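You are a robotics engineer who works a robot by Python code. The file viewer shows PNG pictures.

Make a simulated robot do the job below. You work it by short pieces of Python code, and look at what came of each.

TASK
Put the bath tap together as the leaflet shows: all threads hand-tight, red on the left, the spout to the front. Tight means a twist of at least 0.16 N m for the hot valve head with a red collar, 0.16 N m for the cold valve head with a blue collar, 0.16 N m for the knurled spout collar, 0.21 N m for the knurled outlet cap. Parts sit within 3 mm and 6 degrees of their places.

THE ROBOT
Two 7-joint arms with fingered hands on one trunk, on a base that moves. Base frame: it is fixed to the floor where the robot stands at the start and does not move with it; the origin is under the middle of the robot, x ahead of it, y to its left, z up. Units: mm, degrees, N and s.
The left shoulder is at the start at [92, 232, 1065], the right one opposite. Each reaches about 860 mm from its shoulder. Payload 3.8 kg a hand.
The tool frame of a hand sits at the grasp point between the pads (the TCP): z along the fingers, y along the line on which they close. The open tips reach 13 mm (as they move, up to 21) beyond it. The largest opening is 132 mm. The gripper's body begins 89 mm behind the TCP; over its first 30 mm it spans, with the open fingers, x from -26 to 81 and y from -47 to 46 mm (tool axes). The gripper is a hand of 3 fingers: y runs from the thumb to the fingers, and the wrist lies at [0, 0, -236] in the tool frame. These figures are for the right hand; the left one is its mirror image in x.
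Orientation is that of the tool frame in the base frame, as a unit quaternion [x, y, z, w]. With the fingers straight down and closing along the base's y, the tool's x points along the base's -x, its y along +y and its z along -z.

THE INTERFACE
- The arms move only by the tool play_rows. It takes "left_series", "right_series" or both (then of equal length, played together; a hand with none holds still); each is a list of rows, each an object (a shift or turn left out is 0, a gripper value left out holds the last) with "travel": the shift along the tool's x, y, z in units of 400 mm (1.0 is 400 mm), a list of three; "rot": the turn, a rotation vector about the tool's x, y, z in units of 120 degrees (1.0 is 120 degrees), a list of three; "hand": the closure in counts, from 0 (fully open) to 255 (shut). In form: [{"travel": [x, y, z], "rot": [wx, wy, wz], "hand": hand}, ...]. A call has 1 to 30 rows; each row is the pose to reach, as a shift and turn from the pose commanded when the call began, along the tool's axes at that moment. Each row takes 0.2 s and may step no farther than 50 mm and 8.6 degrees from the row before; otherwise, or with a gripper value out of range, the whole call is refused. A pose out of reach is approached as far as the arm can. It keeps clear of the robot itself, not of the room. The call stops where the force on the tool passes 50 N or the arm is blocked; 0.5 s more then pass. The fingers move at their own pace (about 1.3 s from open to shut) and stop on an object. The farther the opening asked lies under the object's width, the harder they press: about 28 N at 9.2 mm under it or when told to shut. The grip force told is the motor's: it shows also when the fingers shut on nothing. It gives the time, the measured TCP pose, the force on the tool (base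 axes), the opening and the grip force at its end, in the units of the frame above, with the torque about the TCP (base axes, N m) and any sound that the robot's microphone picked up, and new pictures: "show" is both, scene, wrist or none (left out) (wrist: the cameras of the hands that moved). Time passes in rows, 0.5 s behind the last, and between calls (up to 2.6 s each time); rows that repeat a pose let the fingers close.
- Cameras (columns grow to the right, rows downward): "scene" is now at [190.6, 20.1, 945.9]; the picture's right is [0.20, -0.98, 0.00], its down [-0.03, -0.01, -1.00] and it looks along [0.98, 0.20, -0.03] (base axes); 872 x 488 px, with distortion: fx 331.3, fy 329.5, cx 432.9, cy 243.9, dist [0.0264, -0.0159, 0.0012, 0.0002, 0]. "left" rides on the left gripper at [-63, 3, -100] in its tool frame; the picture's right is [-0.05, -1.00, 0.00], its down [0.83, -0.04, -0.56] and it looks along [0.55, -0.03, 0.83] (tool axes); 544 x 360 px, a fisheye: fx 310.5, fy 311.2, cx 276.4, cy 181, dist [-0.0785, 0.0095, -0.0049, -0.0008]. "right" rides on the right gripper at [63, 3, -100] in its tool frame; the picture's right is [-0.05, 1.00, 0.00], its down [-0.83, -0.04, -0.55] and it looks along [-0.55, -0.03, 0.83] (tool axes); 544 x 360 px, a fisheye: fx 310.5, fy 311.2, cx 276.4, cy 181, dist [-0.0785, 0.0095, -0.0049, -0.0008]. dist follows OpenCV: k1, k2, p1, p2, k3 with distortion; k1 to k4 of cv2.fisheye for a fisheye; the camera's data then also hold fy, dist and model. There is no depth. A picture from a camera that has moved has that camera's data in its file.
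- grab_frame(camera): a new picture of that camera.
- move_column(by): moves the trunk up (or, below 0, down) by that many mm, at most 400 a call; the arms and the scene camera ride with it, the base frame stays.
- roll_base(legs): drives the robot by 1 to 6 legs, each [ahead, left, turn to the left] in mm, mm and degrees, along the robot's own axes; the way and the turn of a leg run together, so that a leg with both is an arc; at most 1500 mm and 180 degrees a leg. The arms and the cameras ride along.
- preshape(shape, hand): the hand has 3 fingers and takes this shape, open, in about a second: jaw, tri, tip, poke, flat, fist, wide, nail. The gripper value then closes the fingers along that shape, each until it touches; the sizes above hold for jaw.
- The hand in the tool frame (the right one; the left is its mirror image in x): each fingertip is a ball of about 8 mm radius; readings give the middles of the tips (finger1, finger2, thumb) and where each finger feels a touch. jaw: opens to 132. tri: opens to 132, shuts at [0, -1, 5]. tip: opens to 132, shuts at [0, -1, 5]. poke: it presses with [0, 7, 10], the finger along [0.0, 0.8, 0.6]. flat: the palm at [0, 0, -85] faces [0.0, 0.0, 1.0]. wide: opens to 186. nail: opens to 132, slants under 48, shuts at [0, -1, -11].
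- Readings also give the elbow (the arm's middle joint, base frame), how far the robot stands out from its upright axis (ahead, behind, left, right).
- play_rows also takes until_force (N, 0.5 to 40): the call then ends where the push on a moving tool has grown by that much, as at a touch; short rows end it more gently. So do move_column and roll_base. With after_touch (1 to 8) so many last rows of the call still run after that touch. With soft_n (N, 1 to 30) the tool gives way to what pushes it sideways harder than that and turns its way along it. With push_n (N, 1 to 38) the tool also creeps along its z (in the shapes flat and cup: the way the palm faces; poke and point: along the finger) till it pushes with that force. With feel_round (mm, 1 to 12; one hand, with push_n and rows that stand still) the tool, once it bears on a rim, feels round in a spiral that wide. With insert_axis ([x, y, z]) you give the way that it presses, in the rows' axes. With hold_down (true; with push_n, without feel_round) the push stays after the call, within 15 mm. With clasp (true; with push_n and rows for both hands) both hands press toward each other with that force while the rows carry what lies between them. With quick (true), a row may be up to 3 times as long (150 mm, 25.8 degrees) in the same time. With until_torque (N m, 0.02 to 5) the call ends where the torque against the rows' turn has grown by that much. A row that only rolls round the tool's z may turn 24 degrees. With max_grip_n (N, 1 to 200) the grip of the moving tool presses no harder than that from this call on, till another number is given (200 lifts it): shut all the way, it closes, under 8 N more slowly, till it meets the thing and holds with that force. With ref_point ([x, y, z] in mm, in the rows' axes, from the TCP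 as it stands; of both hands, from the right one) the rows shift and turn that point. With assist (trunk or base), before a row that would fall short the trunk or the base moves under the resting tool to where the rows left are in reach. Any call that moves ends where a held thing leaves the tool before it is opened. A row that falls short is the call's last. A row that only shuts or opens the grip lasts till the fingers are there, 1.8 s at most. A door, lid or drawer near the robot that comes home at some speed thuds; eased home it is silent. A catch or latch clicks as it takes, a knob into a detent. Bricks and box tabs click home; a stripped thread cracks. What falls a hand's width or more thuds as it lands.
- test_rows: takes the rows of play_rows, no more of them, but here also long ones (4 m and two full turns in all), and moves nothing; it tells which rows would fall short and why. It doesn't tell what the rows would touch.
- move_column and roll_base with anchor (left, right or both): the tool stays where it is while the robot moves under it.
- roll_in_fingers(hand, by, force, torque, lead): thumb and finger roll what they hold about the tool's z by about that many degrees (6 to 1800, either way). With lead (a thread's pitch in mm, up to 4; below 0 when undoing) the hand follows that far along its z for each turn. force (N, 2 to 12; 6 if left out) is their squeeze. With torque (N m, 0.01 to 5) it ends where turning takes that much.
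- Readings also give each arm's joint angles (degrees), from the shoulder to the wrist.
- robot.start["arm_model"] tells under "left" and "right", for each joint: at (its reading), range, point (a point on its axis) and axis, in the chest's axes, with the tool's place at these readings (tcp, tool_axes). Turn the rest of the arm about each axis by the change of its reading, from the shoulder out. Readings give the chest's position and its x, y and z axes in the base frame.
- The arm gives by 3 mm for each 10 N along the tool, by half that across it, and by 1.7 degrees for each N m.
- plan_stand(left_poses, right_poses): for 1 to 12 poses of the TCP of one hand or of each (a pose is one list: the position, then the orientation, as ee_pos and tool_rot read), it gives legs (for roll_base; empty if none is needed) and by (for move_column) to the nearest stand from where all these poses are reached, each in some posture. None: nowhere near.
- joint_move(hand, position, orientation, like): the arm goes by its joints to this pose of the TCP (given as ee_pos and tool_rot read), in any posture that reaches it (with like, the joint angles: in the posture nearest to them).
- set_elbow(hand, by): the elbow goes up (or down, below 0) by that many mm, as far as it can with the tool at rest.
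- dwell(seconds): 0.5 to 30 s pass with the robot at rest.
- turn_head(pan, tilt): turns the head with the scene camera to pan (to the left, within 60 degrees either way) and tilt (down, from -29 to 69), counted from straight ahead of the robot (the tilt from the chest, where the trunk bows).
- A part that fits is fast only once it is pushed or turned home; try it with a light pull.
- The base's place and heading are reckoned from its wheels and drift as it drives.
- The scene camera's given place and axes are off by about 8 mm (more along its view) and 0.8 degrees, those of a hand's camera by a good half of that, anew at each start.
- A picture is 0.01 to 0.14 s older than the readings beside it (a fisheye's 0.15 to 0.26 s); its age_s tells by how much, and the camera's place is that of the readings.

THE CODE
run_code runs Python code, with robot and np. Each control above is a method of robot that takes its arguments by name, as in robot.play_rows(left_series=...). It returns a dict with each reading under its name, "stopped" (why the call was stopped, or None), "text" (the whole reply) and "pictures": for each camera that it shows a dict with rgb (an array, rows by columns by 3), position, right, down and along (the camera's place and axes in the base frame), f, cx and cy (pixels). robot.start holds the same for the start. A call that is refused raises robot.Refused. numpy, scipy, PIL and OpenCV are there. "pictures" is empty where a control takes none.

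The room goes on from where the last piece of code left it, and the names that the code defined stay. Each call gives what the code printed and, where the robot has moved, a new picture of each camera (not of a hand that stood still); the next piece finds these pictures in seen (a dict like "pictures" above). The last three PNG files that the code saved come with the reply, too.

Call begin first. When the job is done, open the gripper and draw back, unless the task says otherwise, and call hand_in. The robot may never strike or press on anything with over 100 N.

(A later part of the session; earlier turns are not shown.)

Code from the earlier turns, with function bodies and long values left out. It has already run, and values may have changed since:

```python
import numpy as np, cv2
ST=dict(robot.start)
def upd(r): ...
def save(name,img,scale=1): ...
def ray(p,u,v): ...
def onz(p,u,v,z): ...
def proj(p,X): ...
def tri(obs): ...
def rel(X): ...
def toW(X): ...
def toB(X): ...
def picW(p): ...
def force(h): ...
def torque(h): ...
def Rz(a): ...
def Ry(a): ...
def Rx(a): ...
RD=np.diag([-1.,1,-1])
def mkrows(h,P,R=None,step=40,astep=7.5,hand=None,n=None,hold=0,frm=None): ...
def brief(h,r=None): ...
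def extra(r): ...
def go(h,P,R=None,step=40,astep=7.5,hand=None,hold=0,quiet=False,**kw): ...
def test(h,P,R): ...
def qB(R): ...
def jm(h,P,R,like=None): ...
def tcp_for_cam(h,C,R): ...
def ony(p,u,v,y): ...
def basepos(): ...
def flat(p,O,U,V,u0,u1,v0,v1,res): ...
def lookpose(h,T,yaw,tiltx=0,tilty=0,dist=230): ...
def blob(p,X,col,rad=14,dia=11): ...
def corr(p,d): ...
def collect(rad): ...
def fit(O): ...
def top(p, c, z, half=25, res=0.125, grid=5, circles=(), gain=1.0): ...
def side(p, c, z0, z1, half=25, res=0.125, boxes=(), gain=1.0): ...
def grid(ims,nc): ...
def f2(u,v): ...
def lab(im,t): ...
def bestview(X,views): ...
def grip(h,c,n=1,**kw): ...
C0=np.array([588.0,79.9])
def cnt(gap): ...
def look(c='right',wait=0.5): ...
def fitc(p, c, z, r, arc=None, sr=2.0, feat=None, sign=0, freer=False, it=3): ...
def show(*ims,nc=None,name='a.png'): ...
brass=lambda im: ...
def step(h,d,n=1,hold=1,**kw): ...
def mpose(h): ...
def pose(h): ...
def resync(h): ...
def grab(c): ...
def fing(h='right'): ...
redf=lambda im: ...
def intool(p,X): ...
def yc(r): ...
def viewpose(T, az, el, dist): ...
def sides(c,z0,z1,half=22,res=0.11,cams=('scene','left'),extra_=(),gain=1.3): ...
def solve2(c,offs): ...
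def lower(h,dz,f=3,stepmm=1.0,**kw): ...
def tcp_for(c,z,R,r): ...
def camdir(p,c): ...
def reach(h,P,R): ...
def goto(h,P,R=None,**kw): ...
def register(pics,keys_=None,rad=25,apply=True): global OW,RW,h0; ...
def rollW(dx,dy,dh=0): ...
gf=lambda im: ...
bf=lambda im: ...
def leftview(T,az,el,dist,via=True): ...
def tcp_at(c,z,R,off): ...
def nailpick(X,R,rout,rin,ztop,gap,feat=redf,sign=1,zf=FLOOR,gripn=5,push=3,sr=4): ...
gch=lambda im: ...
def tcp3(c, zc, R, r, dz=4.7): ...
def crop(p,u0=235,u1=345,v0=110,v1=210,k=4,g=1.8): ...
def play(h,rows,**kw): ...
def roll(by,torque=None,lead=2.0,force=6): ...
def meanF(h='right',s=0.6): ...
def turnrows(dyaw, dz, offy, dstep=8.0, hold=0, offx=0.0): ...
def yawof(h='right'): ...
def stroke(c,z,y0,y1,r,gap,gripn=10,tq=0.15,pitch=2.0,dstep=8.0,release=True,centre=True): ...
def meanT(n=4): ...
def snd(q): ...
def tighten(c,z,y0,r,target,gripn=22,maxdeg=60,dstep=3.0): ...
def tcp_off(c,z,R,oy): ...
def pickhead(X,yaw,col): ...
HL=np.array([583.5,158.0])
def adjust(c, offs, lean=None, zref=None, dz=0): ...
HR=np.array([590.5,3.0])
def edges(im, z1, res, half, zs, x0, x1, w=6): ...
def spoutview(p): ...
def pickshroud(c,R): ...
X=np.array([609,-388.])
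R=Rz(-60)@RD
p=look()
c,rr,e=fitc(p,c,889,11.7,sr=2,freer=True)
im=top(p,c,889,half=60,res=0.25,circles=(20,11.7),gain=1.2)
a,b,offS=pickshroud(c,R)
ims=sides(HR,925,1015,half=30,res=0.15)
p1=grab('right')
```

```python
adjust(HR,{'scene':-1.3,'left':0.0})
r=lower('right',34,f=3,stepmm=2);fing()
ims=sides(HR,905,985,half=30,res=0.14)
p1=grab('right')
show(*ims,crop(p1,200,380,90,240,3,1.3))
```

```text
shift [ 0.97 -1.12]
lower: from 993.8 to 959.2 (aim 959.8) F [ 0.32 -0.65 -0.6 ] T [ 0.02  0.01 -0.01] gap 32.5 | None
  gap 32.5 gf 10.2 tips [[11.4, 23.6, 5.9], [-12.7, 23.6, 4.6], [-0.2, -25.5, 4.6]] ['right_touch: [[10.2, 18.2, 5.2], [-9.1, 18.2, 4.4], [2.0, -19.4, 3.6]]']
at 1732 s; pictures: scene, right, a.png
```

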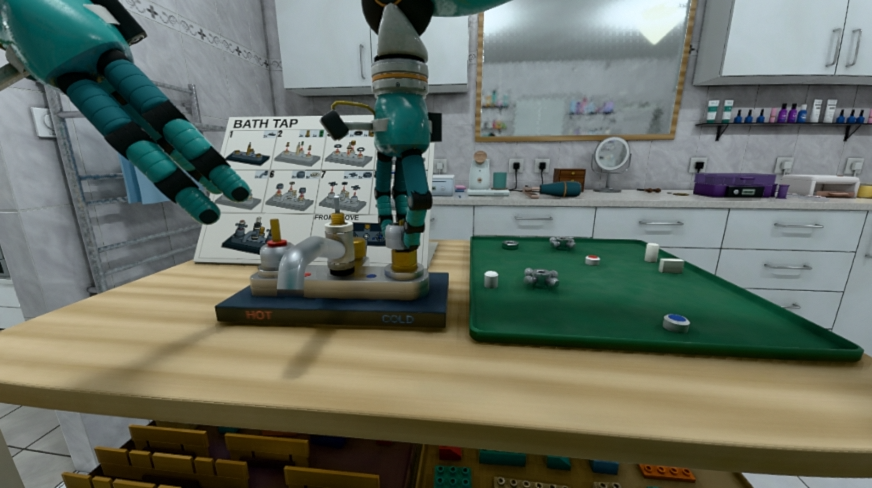

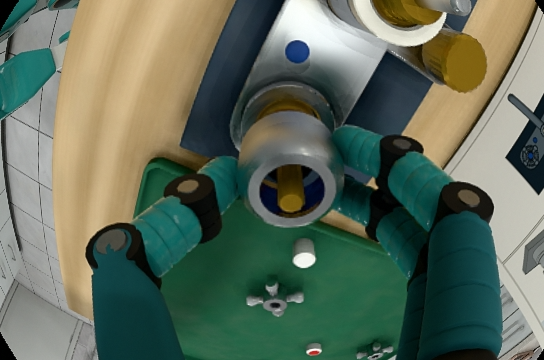

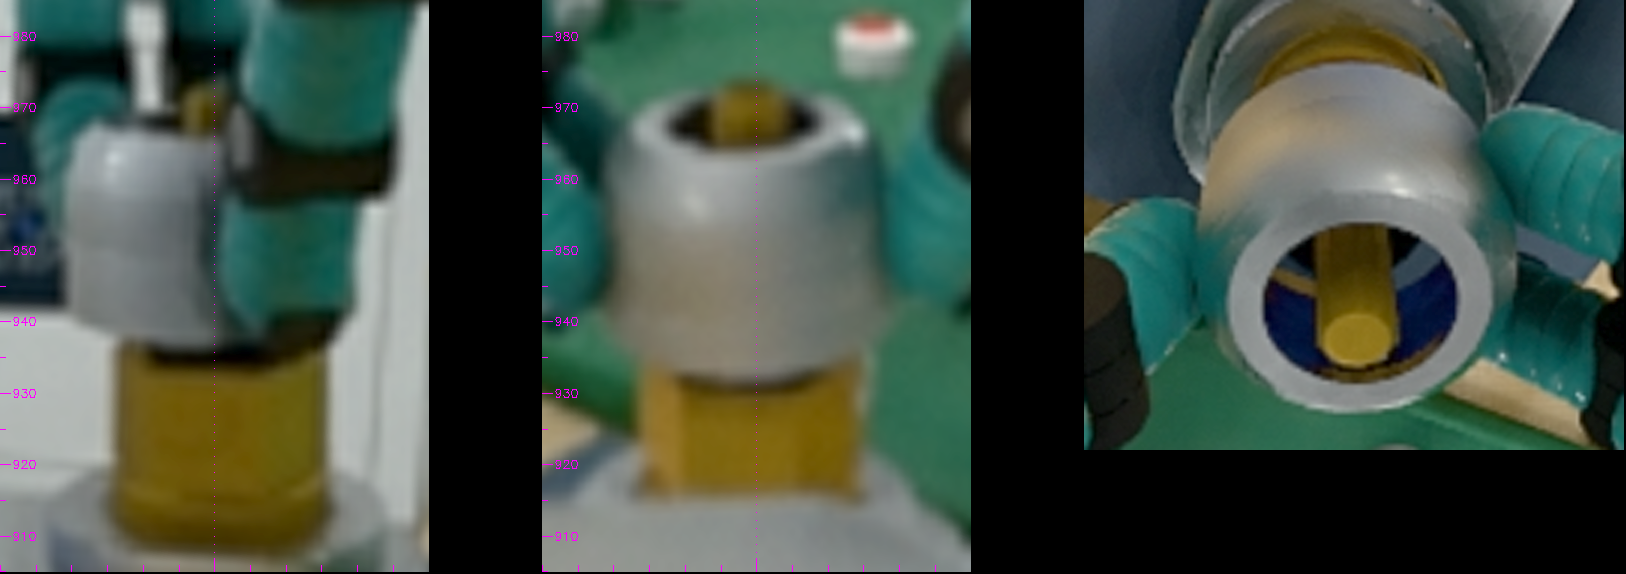

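```python
adjust(HR,{'scene':-1.3,'left':-0.5})
r=lower('right',14,f=3,stepmm=0.8);print(meanF())
ims=sides(HR,905,985,half=30,res=0.14)
p1=grab('right')
show(*ims,crop(p1,200,380,90,240,3,1.3))
```

```text
shift [ 0.41 -1.24]
lower: from 959.3 to 945.2 (aim 945.3) F [ 0.06 -0.5  -1.1 ] T [-0.01  0.    0.02] gap 32.4 | None
[ 0.22  0.13 -0.72]
at 1738 s; pictures: scene, right, a.png
```

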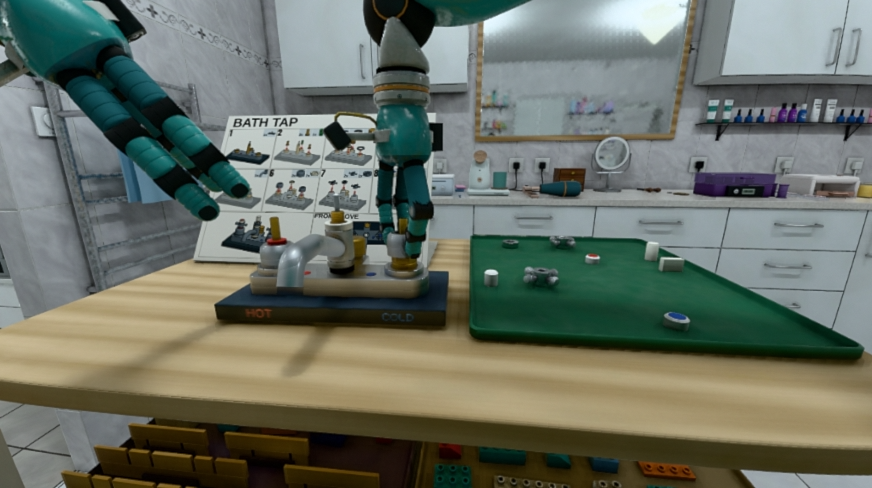

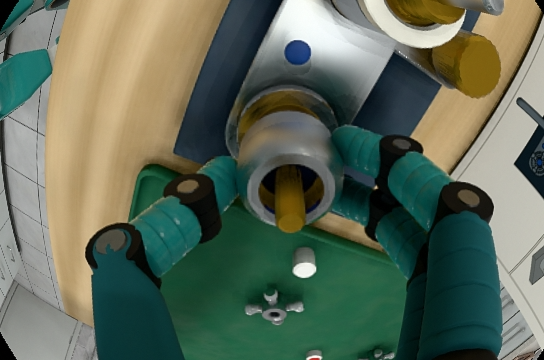

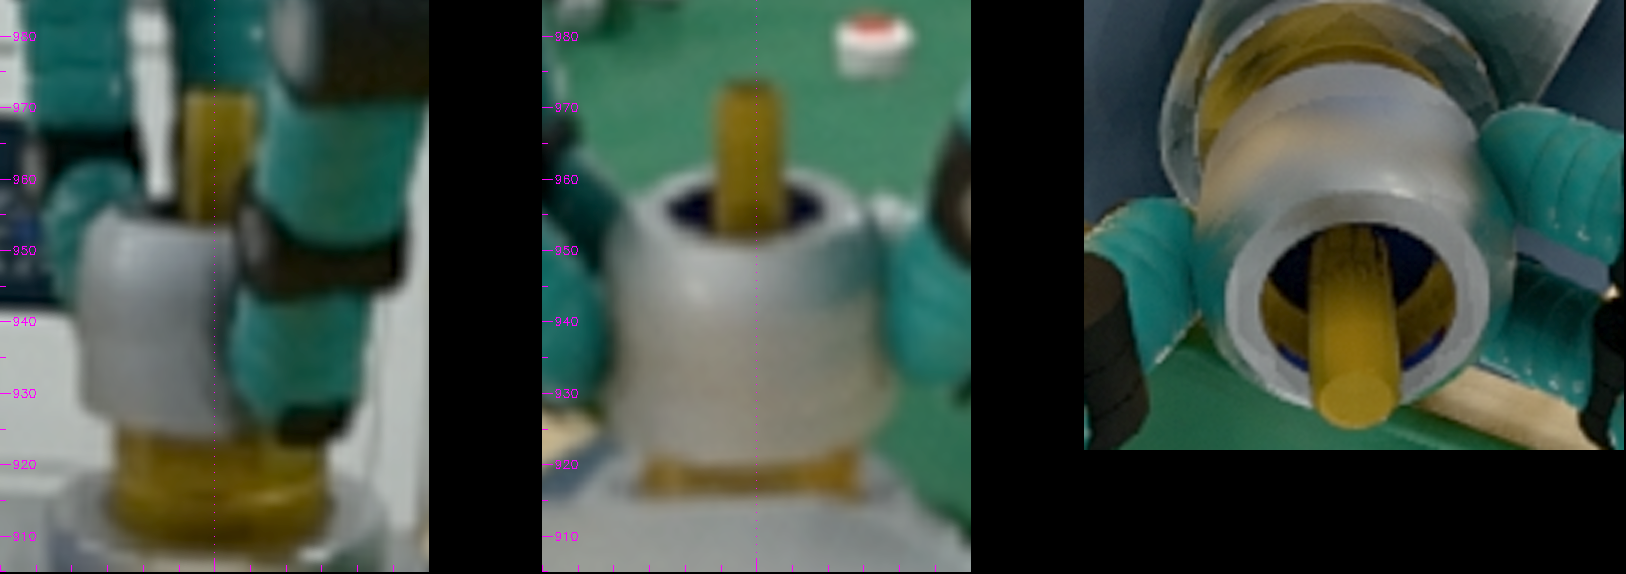

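```python
adjust(HR,{'scene':0.2,'left':-0.6})
r=lower('right',19,f=3.5,stepmm=0.7);print(meanF())
ims=sides(HR,905,985,half=30,res=0.14)
p1=grab('right')
show(*ims,crop(p1,200,380,90,240,3,1.3))
```

```text
shift [-0.82  0.03]
lower: from 945.2 to 928.8 (aim 926.2) F [-0.25 -0.43  0.7 ] T [-0.01  0.02  0.  ] gap 32.3 | stopped in row 28 (right hand): the force on the tool changed by as much as was asked; the commanded pose now lies on the row's line, as far along as the tool got
[ 0.42 -0.11  0.99]
at 1745 s; pictures: scene, right, a.png
```

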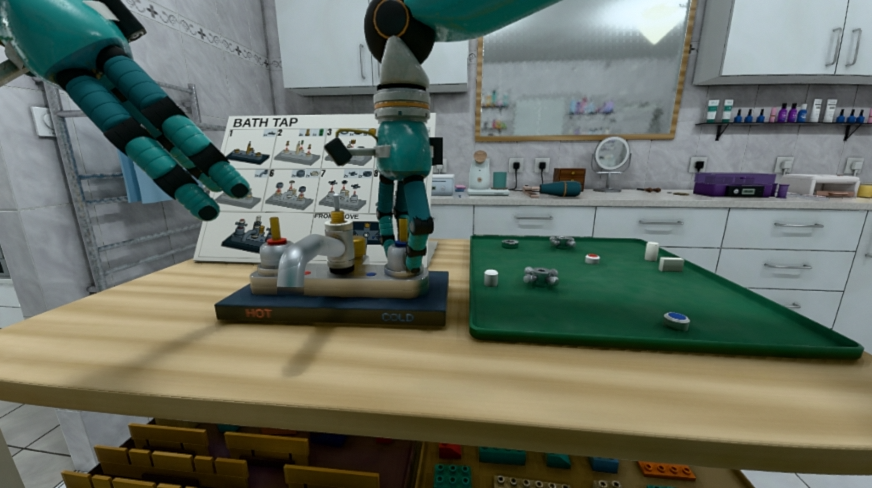

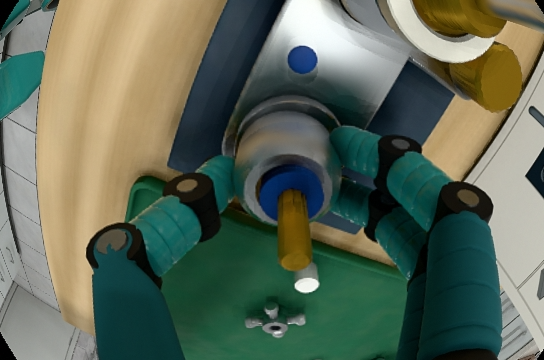

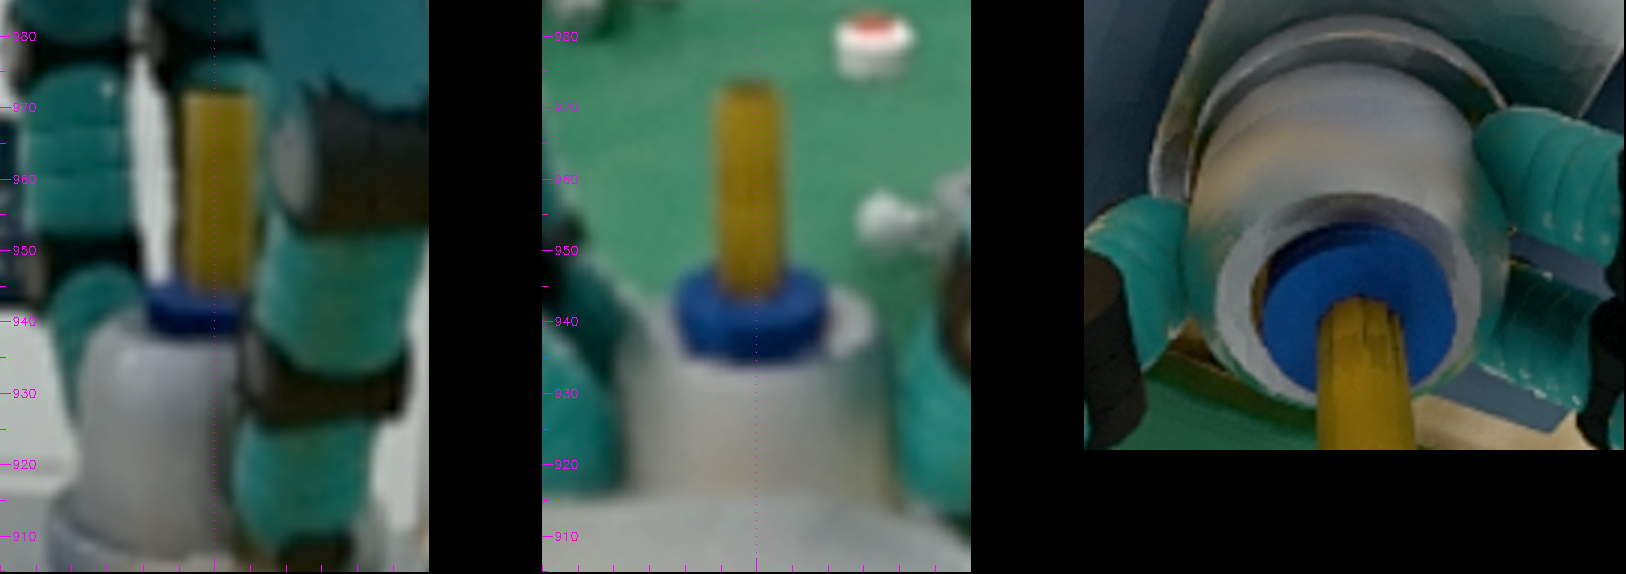

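```python
resync('right')
r=grip('right',cnt(50),2);extra(r)
P,R=pose('right')
go('right',[P[0],P[1],1010],step=10,until_force=5,quiet=True)
ims=sides(HR,905,985,half=30,res=0.16)
X=np.array([675,-177.]);R=Rz(-17)@RD
goto('right',[X[0],X[1],985],R,step=25)
goto('right',[X[0],X[1],915],R,step=12)
p=look();ps=grab('scene')
c,rr,e=fitc(p,X,885.5,6,sr=3,freer=True);print(c,rr,e)
show(ims[0],top(p,c,885.5,half=42,res=0.15,circles=(6,12,30),gain=1.3),side(ps,c,855,900,half=38,res=0.12))
```

```text
>> left_mean force: [-0.06, -0.01, -0.03] | right_mean force: [0.14, 0.18, 0.34] | right joints allow a turn about the tool's z of: [130.0, -230.0] | stops so far: 1
[ 674.4  -177.16] 5.479721456789564 0.08455719874196584
at 1757 s; pictures: scene, right, a.png
```

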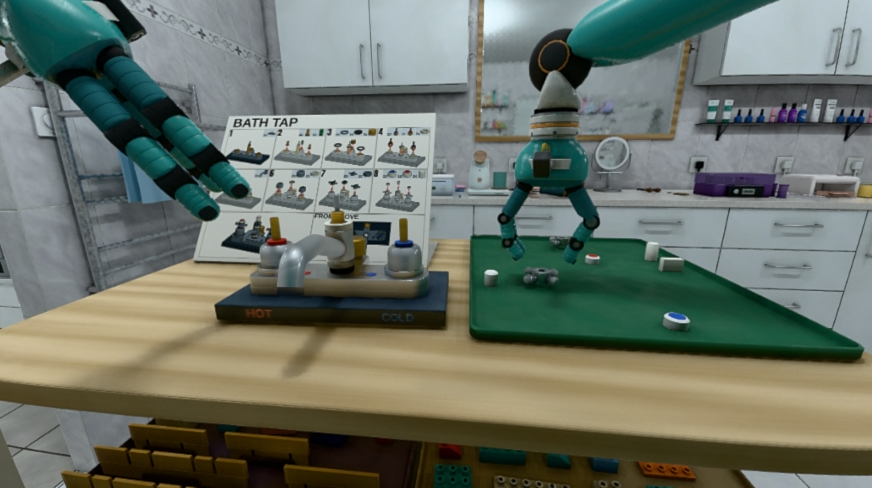

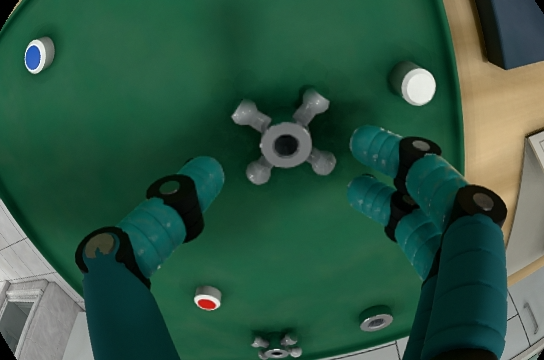

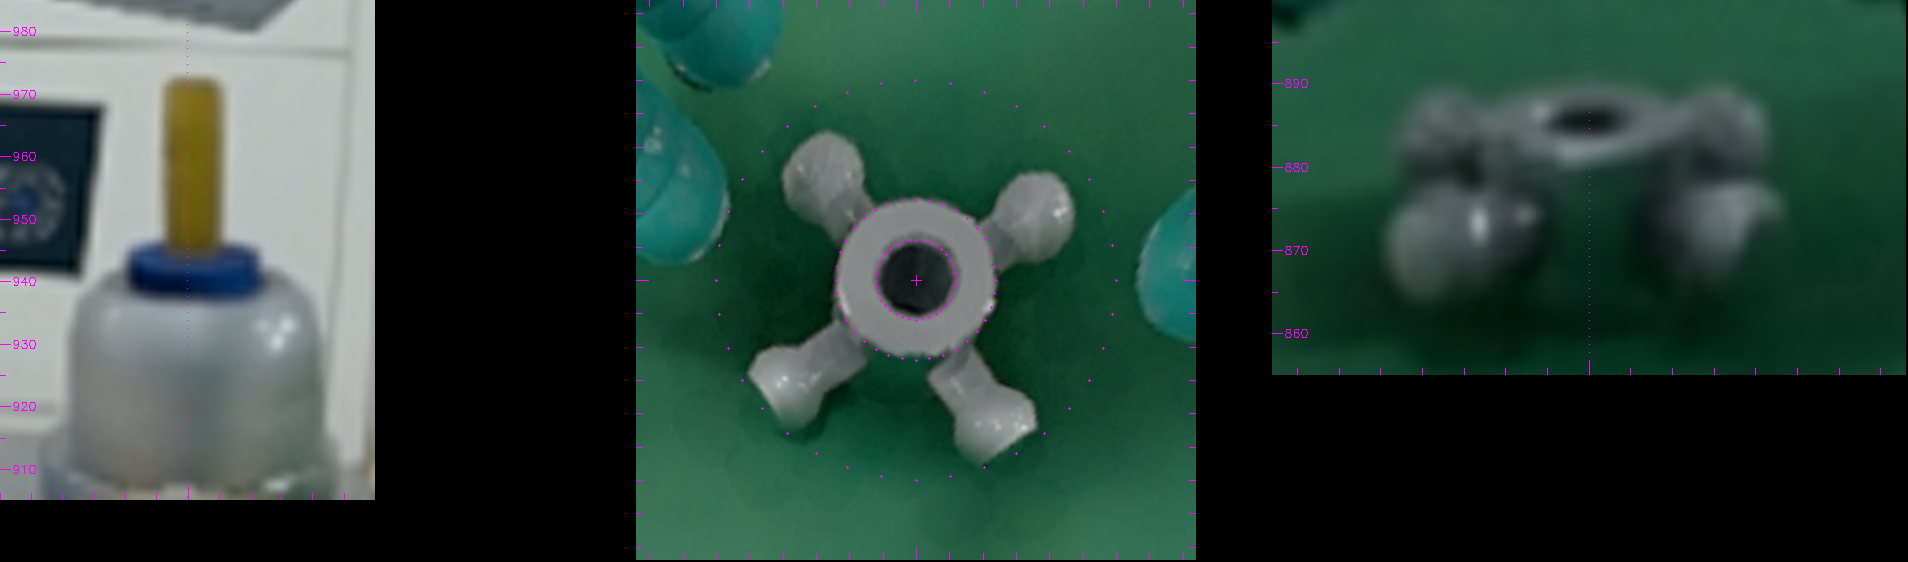

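```python
def armaz(p,c,zs=(875,876,877,878,879)):
    best=None
    for z in zs:
        im=top(p,c,z,half=36,res=0.2,grid=0).astype(np.float32)
        g=(im[...,1]-(im[...,0]+im[...,2])/2)/(im.sum(2)/3+10);m=(g<0.13)
        n=im.shape[0];t=(np.arange(n)+0.5)*0.2-36;yy,xx=np.meshgrid(-t,-t)
        rr=np.hypot(xx,yy);k=m&(rr>19)&(rr<31);a=np.arctan2(yy,xx)
        az=np.degrees(np.angle(np.exp(4j*a[k]).mean()))/4
        cs=[]
        for i in range(4):
            kk=k&(np.cos(a-np.radians(az+90*i))>0.87);cs.append([xx[kk].mean(),yy[kk].mean()])
        cs=np.array(cs);d1=cs[0]-cs[2];d2=cs[1]-cs[3]
        az2=(np.degrees(np.arctan2(d1[1],d1[0]))+(np.degrees(np.arctan2(d2[1],d2[0]))%360-90))/2
        print(z,'az %.1f %.1f'%(az,az2),'centre',cs.mean(0),'r',np.linalg.norm(d1)/2,np.linalg.norm(d2)/2)
        e=np.linalg.norm(cs.mean(0))
        if best is None or e<best[0]: best=(e,z,az2)
    return best
HN=c.copy();b=armaz(p,HN);print(b)
show(top(p,c,b[1],half=42,res=0.15,circles=(23.5,28.5),gain=1.3))
```

```text
875 az 34.3 34.1 centre [ 2.26 -0.52] r 24.016195176716863 23.92715909146112
876 az 34.3 34.1 centre [ 1.96 -0.44] r 23.986134598691507 23.927515227568584
877 az 34.3 34.1 centre [ 1.61 -0.35] r 23.890442629128415 23.890286966175715
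878 az 34.3 34.1 centre [ 1.23 -0.25] r 23.77231467606158 23.77092148056744
879 az 34.2 34.2 centre [ 0.85 -0.15] r 23.65220697631561 23.64325567587265
(np.float64(0.8600596790197667), 879, np.float64(34.15406701159668))
at 1757 s; pictures: a.png
```

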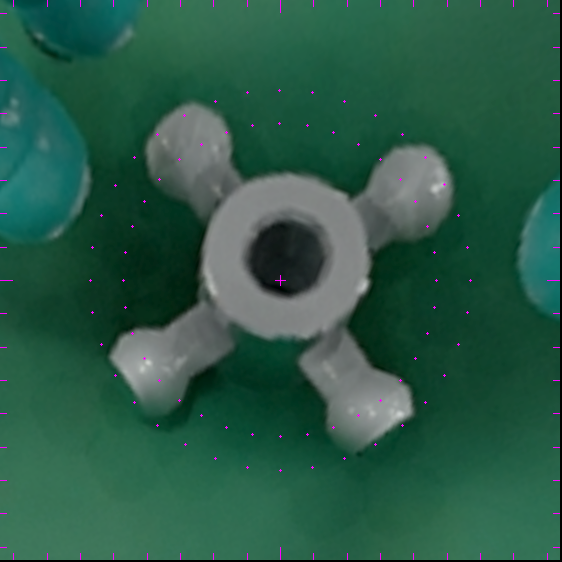

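```python
def pickhandle(c,az):
    R=Rz(az+45-90)@RD
    grip('right',cnt(46))
    goto('right',tcp_off(c,903,R,-6),R,step=6)
    p=look();c,rr,e=fitc(p,c,885.5,11.8,sr=2,arc=(camdir(p,c)+180,100),feat=redf,sign=-1);c2,rr,e2=fitc(p,c,885.5,5.5,sr=1.5,freer=True);print('handle',c,e,c2,rr,e2)
    im=top(p,c2,885.5,half=40,res=0.18,circles=(5.5,12),gain=1.2)
    assert e2<0.25 and np.linalg.norm(c-c2)<1.5
    c=(c+c2)/2
    goto('right',tcp_off(c,896,R,-6),R,step=4)
    r=lower('right',14.6,f=3,stepmm=1)
    assert not r['stopped']
    grip('right',cnt(38));r=grip('right',255,3,max_grip_n=8);fing()
    step('right',[0,0,8],n=4);fing()
    p1=look()
    return im,crop(p1,190,390,90,260,3,1.3)
a,b=pickhandle(HN,34.1)
ps=grab('scene')
show(a,b,side(ps,HN,855,915,half=42,res=0.15))
```

```text
handle [ 675.61 -177.25] 0.09258605270553417 [ 675.02 -177.29] 5.52042479350951 0.08716879088320192
lower: from 896.1 to 881.4 (aim 881.5) F [ 1.55 -0.32  0.4 ] T [ 0.02 -0.04 -0.02] gap 45.3 | None
  gap 31.3 gf 5.4 tips [[12.0, 23.1, 4.8], [-12.7, 25.1, 5.6], [-0.3, -24.2, 3.6]] ['right_touch: [[14.2, 17.7, 4.4], [-14.7, 18.6, 4.1], [-0.2, -16.9, 4.4]]']
  gap 31.6 gf 7.3 tips [[12.0, 21.9, 4.8], [-11.7, 23.6, 4.8], [-0.3, -24.2, 3.6]] ['right_touch: [[15.6, 17.5, 3.0], [-14.1, 18.5, 4.7], [0.4, -17.2, 2.3]]']
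at 1770 s; pictures: scene, right, a.png
```

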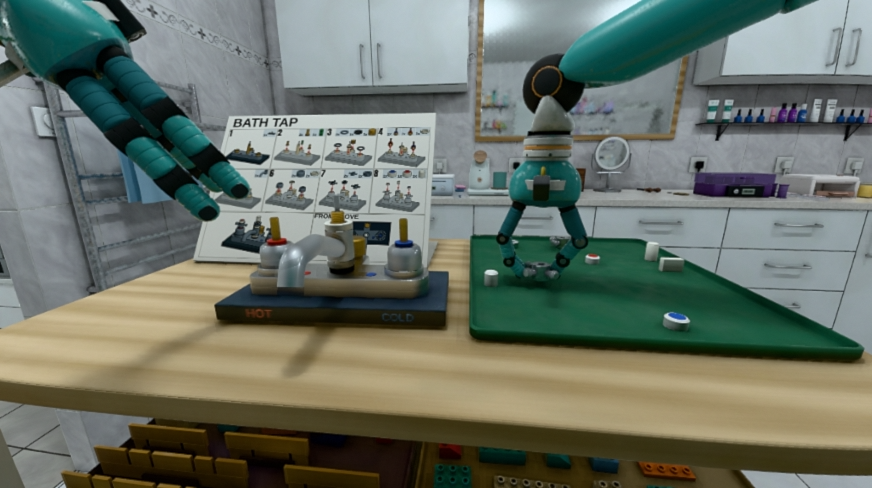

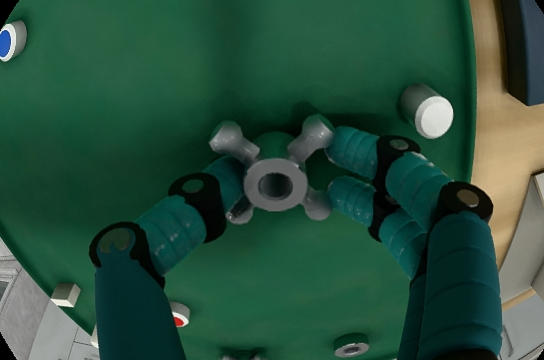

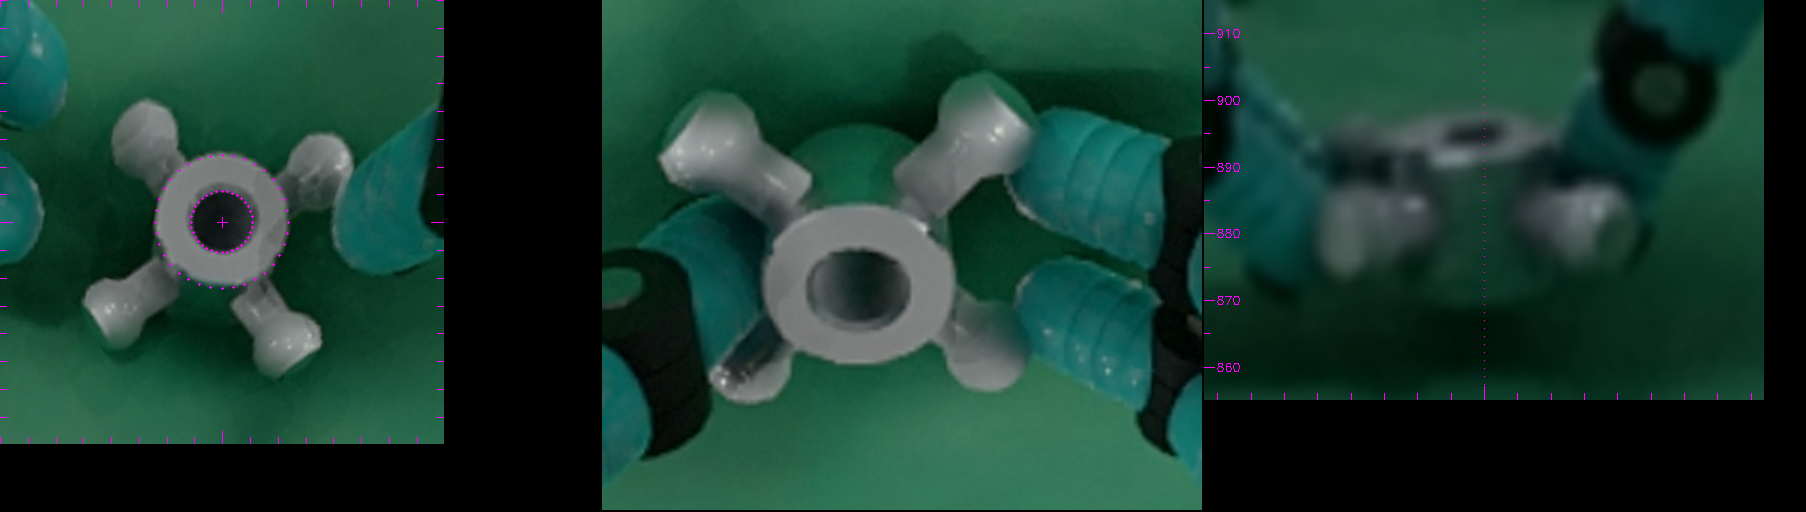

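```python
P,R=pose('right')
go('right',P+[0,0,40],step=8,quiet=True);fing()
p1=look();zt=p1['tcp'][2]+4.1
cc,rr,e=fitc(p1,p1['tcp']+p1['R']@[0,-5,0],zt,5.5,sr=2.5,freer=True);offH=intool(p1,[cc[0],cc[1],zt]);print(offH,rr,e)
goto('right',[P[0],P[1],1005],R,step=15)
R=Rz(-42.4)@RD
goto('right',tcp_at(HR,1005,R,offH),R,step=20)
goto('right',tcp_at(HR,996,R,offH),R,step=4);fing()
ims=sides(HR,940,1015,half=34,res=0.14)
p1=grab('right')
show(*ims,crop(p1,190,390,90,260,3,1.3))
```

```text
gap 31.2 gf 8.1 tips [[12.0, 21.9, 4.8], [-11.7, 23.6, 4.8], [-0.3, -24.2, 3.6]] ['right_touch: [[14.9, 16.9, 3.0], [-14.3, 19.0, 3.8], [1.1, -16.7, 4.1]]']
[-0.42 -4.79 -4.08] 6.455846879609027 0.09787072435913474
  gap 31.2 gf 7.7 tips [[12.0, 21.9, 4.8], [-11.7, 23.6, 4.8], [-0.3, -24.2, 3.6]] ['right_touch: [[14.9, 16.5, 2.7], [-13.9, 18.6, 4.4], [0.3, -16.7, 3.6]]']
at 1780 s; pictures: scene, right, a.png
```

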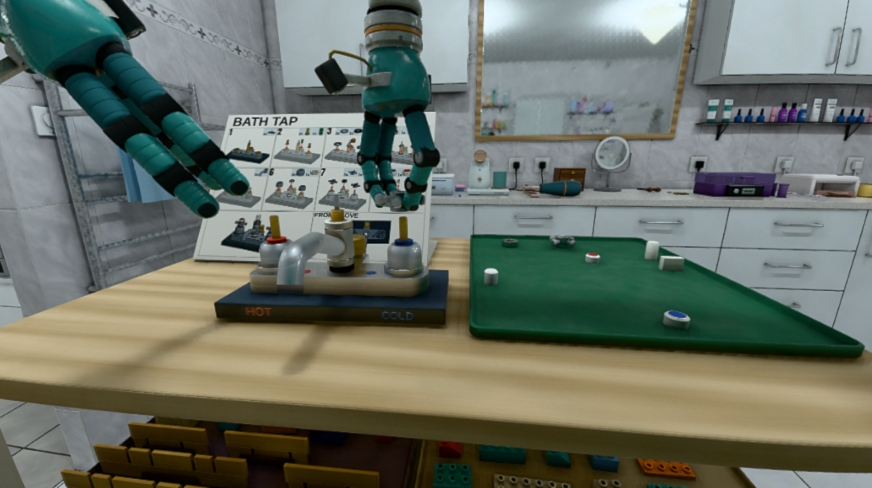

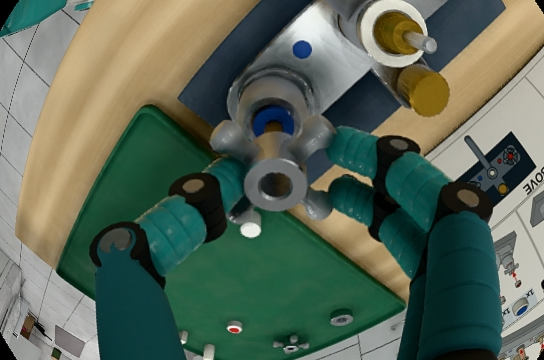

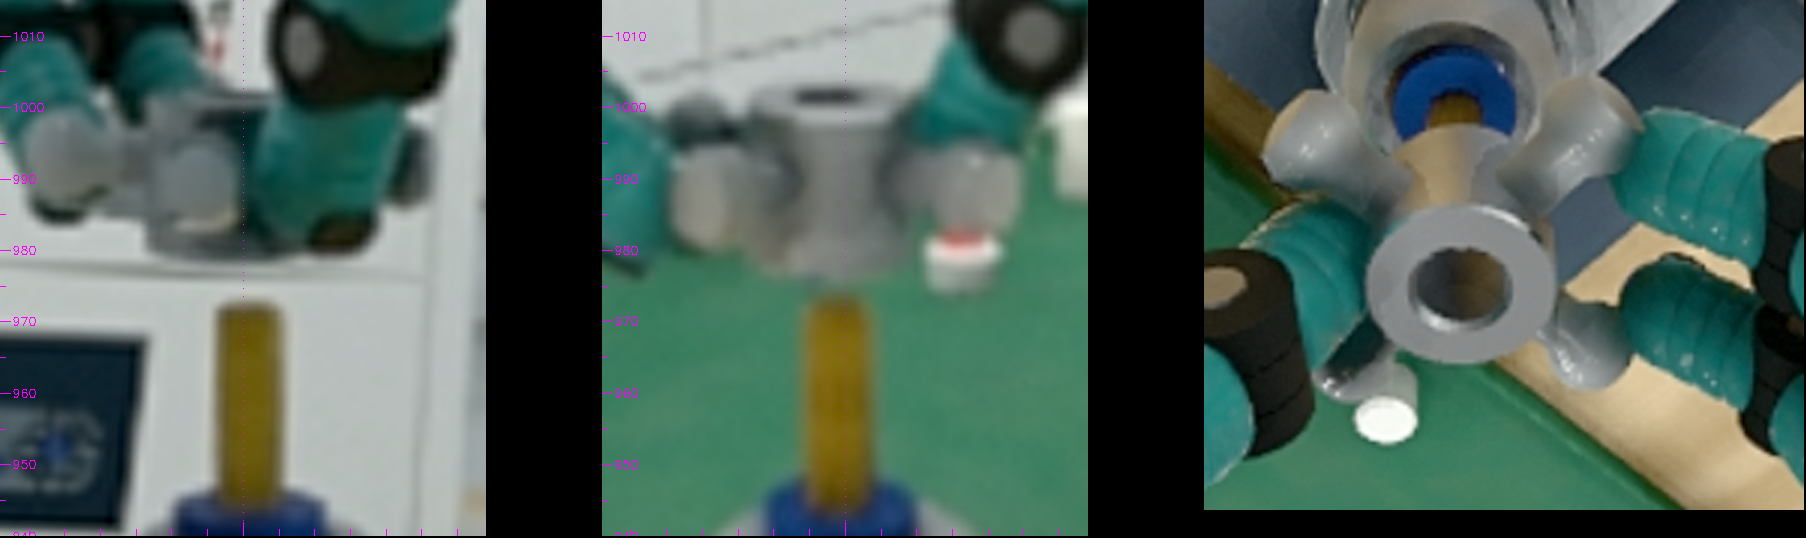

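```python
adjust(HR,{'scene':-2.55,'left':-1.2},dz=-3.5)
ims=sides(HR,955,1005,half=28,res=0.1)
p1=grab('right')
show(*ims,crop(p1,190,390,90,260,3,1.3))
```

```text
shift [ 0.57 -2.49]
at 1781 s; pictures: scene, right, a.png
```

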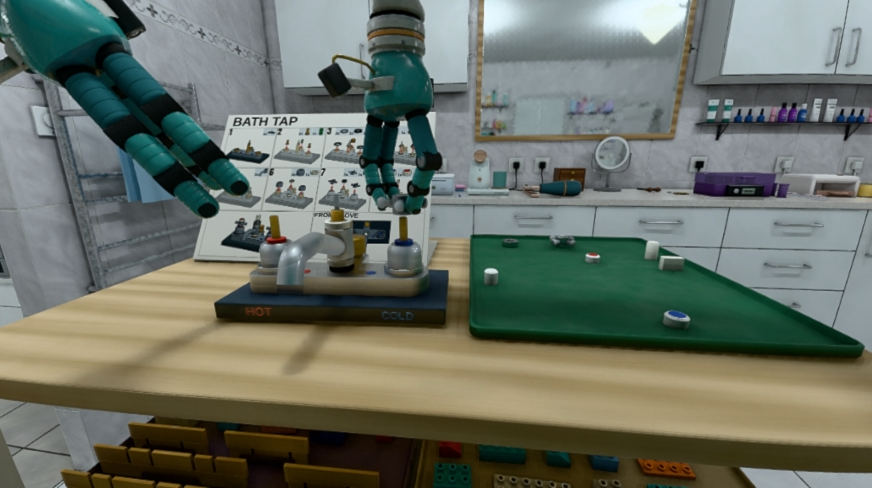

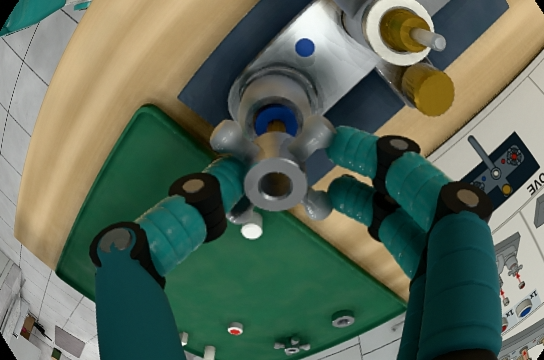

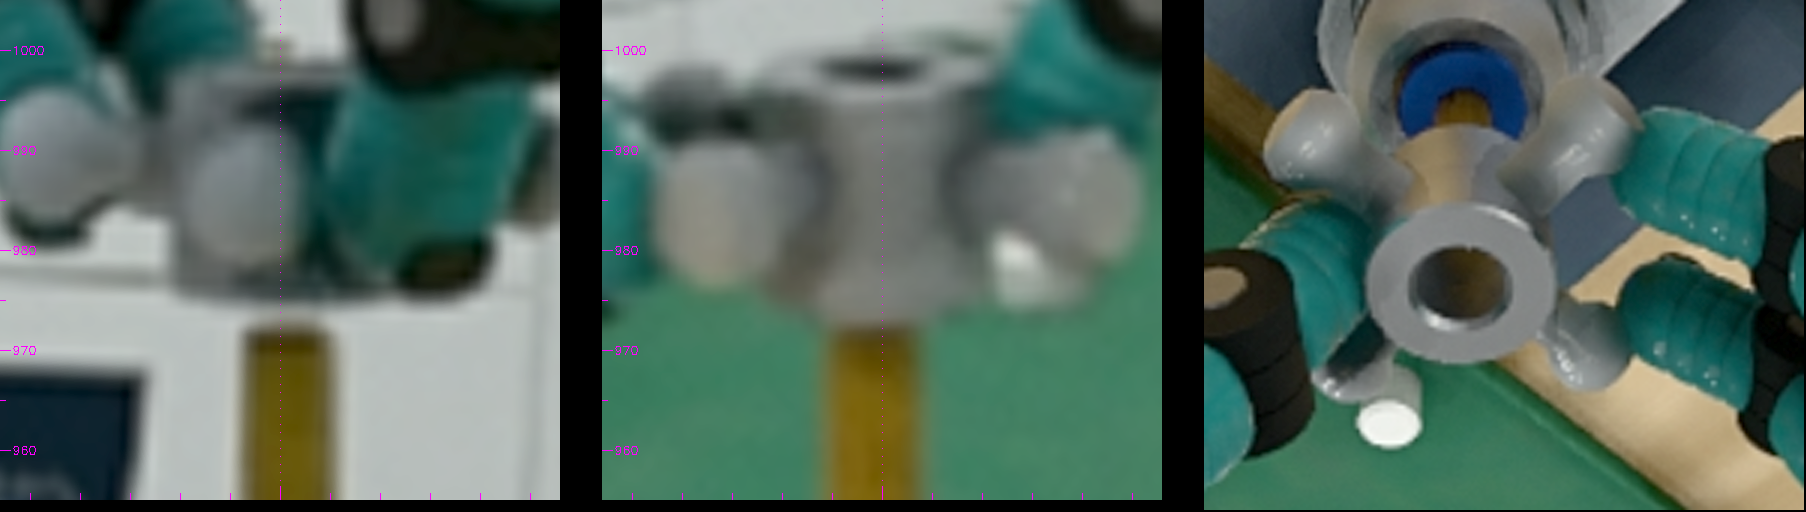

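```python
adjust(HR,{'scene':0,'left':0.3})
r=lower('right',15,f=3,stepmm=0.6);print(meanF());fing()
if not r['stopped']:
    r=lower('right',19,f=3.5,stepmm=0.7);print(meanF());fing()
ims=sides(HR,925,1000,half=34,res=0.14)
p1=grab('right')
show(*ims,crop(p1,190,390,90,260,3,1.3))
```

```text
shift [0.34 0.07]
lower: from 992.6 to 977.4 (aim 977.6) F [-0.14 -0.04 -1.3 ] T [ 0.01 -0.02  0.  ] gap 30.8 | None
[ 0.02 -0.17 -1.01]
  gap 30.8 gf 7.9 tips [[12.0, 21.9, 4.8], [-11.7, 23.6, 4.8], [-0.3, -24.2, 3.6]] ['right_touch: [[14.5, 16.6, 4.2], [-13.4, 18.2, 3.9], [0.6, -17.9, 4.4]]']
lower: from 977.4 to 961.6 (aim 958.4) F [-0.26 -0.66  1.5 ] T [-0.02  0.01 -0.01] gap 30.7 | stopped in row 28 (right hand): the force on the tool changed by as much as was asked; the commanded pose now lies on the row's line, as far along as the tool got
[-0.45 -0.24  0.67]
  gap 30.7 gf 7.6 tips [[12.0, 21.9, 4.8], [-11.7, 23.6, 4.8], [-0.3, -24.2, 3.6]] ['right_touch: [[15.0, 18.0, 4.3], [-12.5, 17.8, 4.8], [-0.3, -17.1, 3.5]]']
at 1794 s; pictures: scene, right, a.png
```

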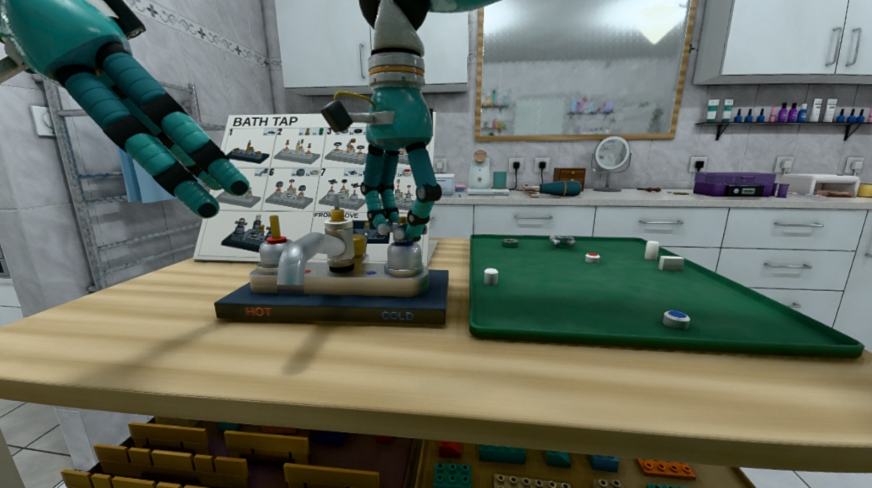

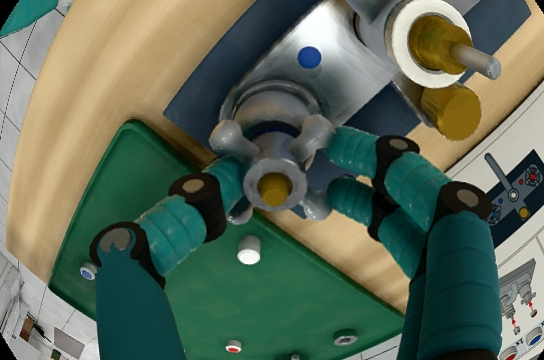

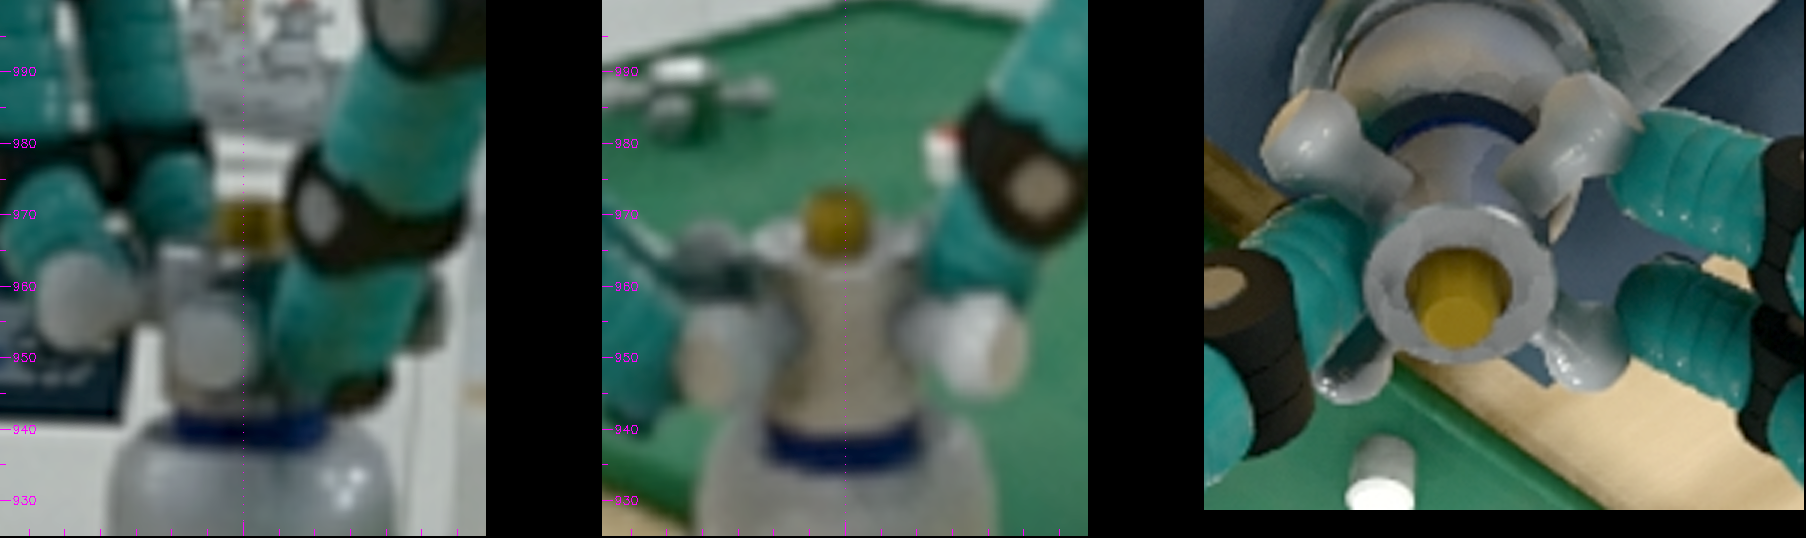

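```python
resync('right')
r=grip('right',cnt(43),2);extra(r)
P,R=pose('right')
go('right',[P[0],P[1],1010],step=6,until_force=5,quiet=True)
p=look()
def crossview(p,c,z=957.5):
    im=top(p,c,z,half=40,res=0.16,gain=1.2)
    for k in range(4):
        for t in np.arange(14,38,2.):
            a=np.radians(2.6+90*k);cv2.circle(im,(int((40-t*np.sin(a))/0.16),int((40-t*np.cos(a))/0.16)),1,(255,0,0),-1)
    return im
ims=sides(HR,925,1000,half=34,res=0.15)
show(*ims,crossview(p,HR))
```

```text
>> left_mean force: [-0.02, -0.18, -0.14] | right_mean force: [0.02, 0.11, 0.15] | right joints allow a turn about the tool's z of: [150.0, -210.0] | stops so far: 1
at 1799 s; pictures: scene, right, a.png
```

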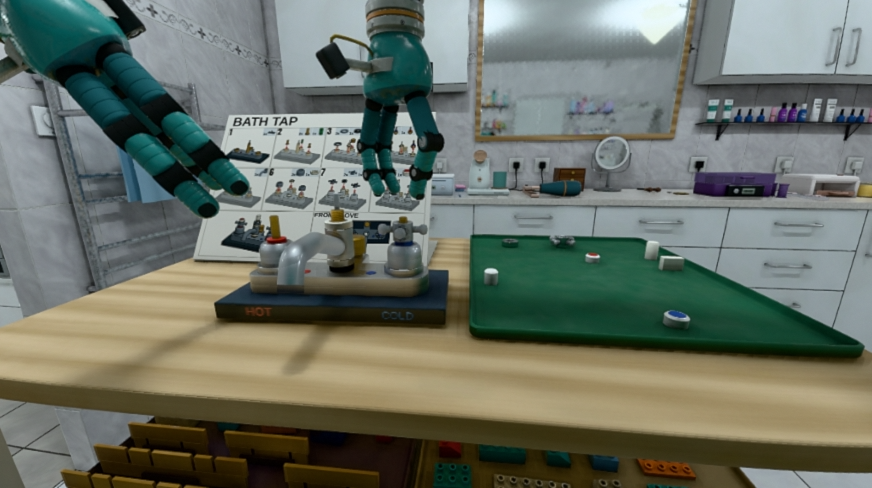

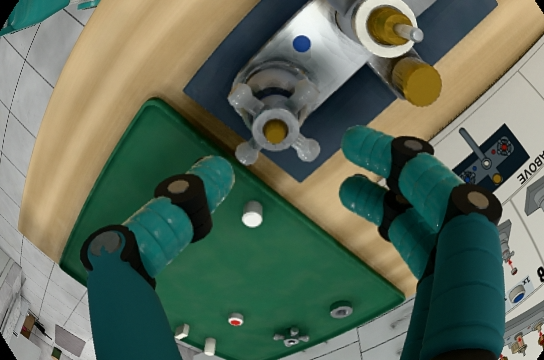

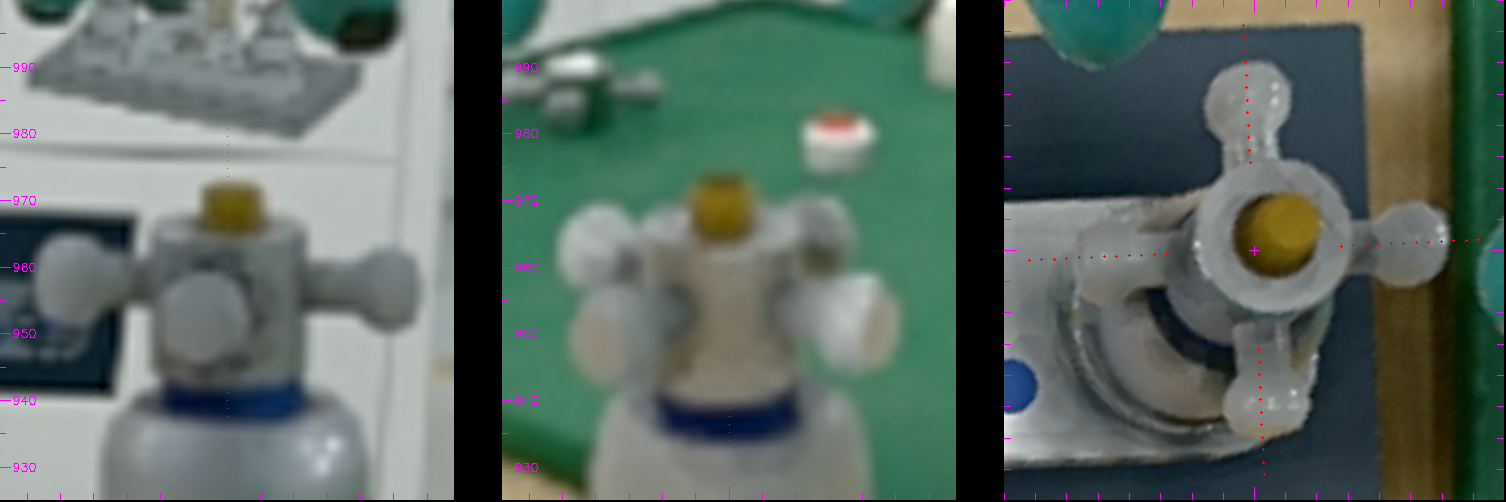

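```python
goto('right',[640,-270,1000],Rz(-30)@RD,step=30)
P,R=pose('left');goto('left',P+[-40,60,50],R)
P_,R_=viewpose([HL[0],HL[1],960],130,12,275);goto('left',[350,280,1070],R_)
r=upd(robot.roll_base(legs=[[47,-70,8]]));extra(r)
print(ST['robot x, y, heading'],toW([*ST['robot x, y, heading'][:2],0]))
resync('right');resync('left');upd(robot.dwell(seconds=0.6))
x1=register([grab('scene'),grab('right')],apply=False);print(pose('right')[0],pose('left')[0])
```

```text
>> stops so far: 1
[1312.8, 440.8, -99.7] [ 119.74 -174.89    0.  ]
shift [ 0.48 -1.65 -0.01] [('rdot', array([-0.1, -0. ])), ('bdot', array([ 0.1, -0.1])), ('rbtn', array([-0.1,  0.3]))]
[ 732.27 -198.95  998.7 ] [ 369.9   304.77 1069.6 ]
at 1809 s; pictures: scene, right, left
```

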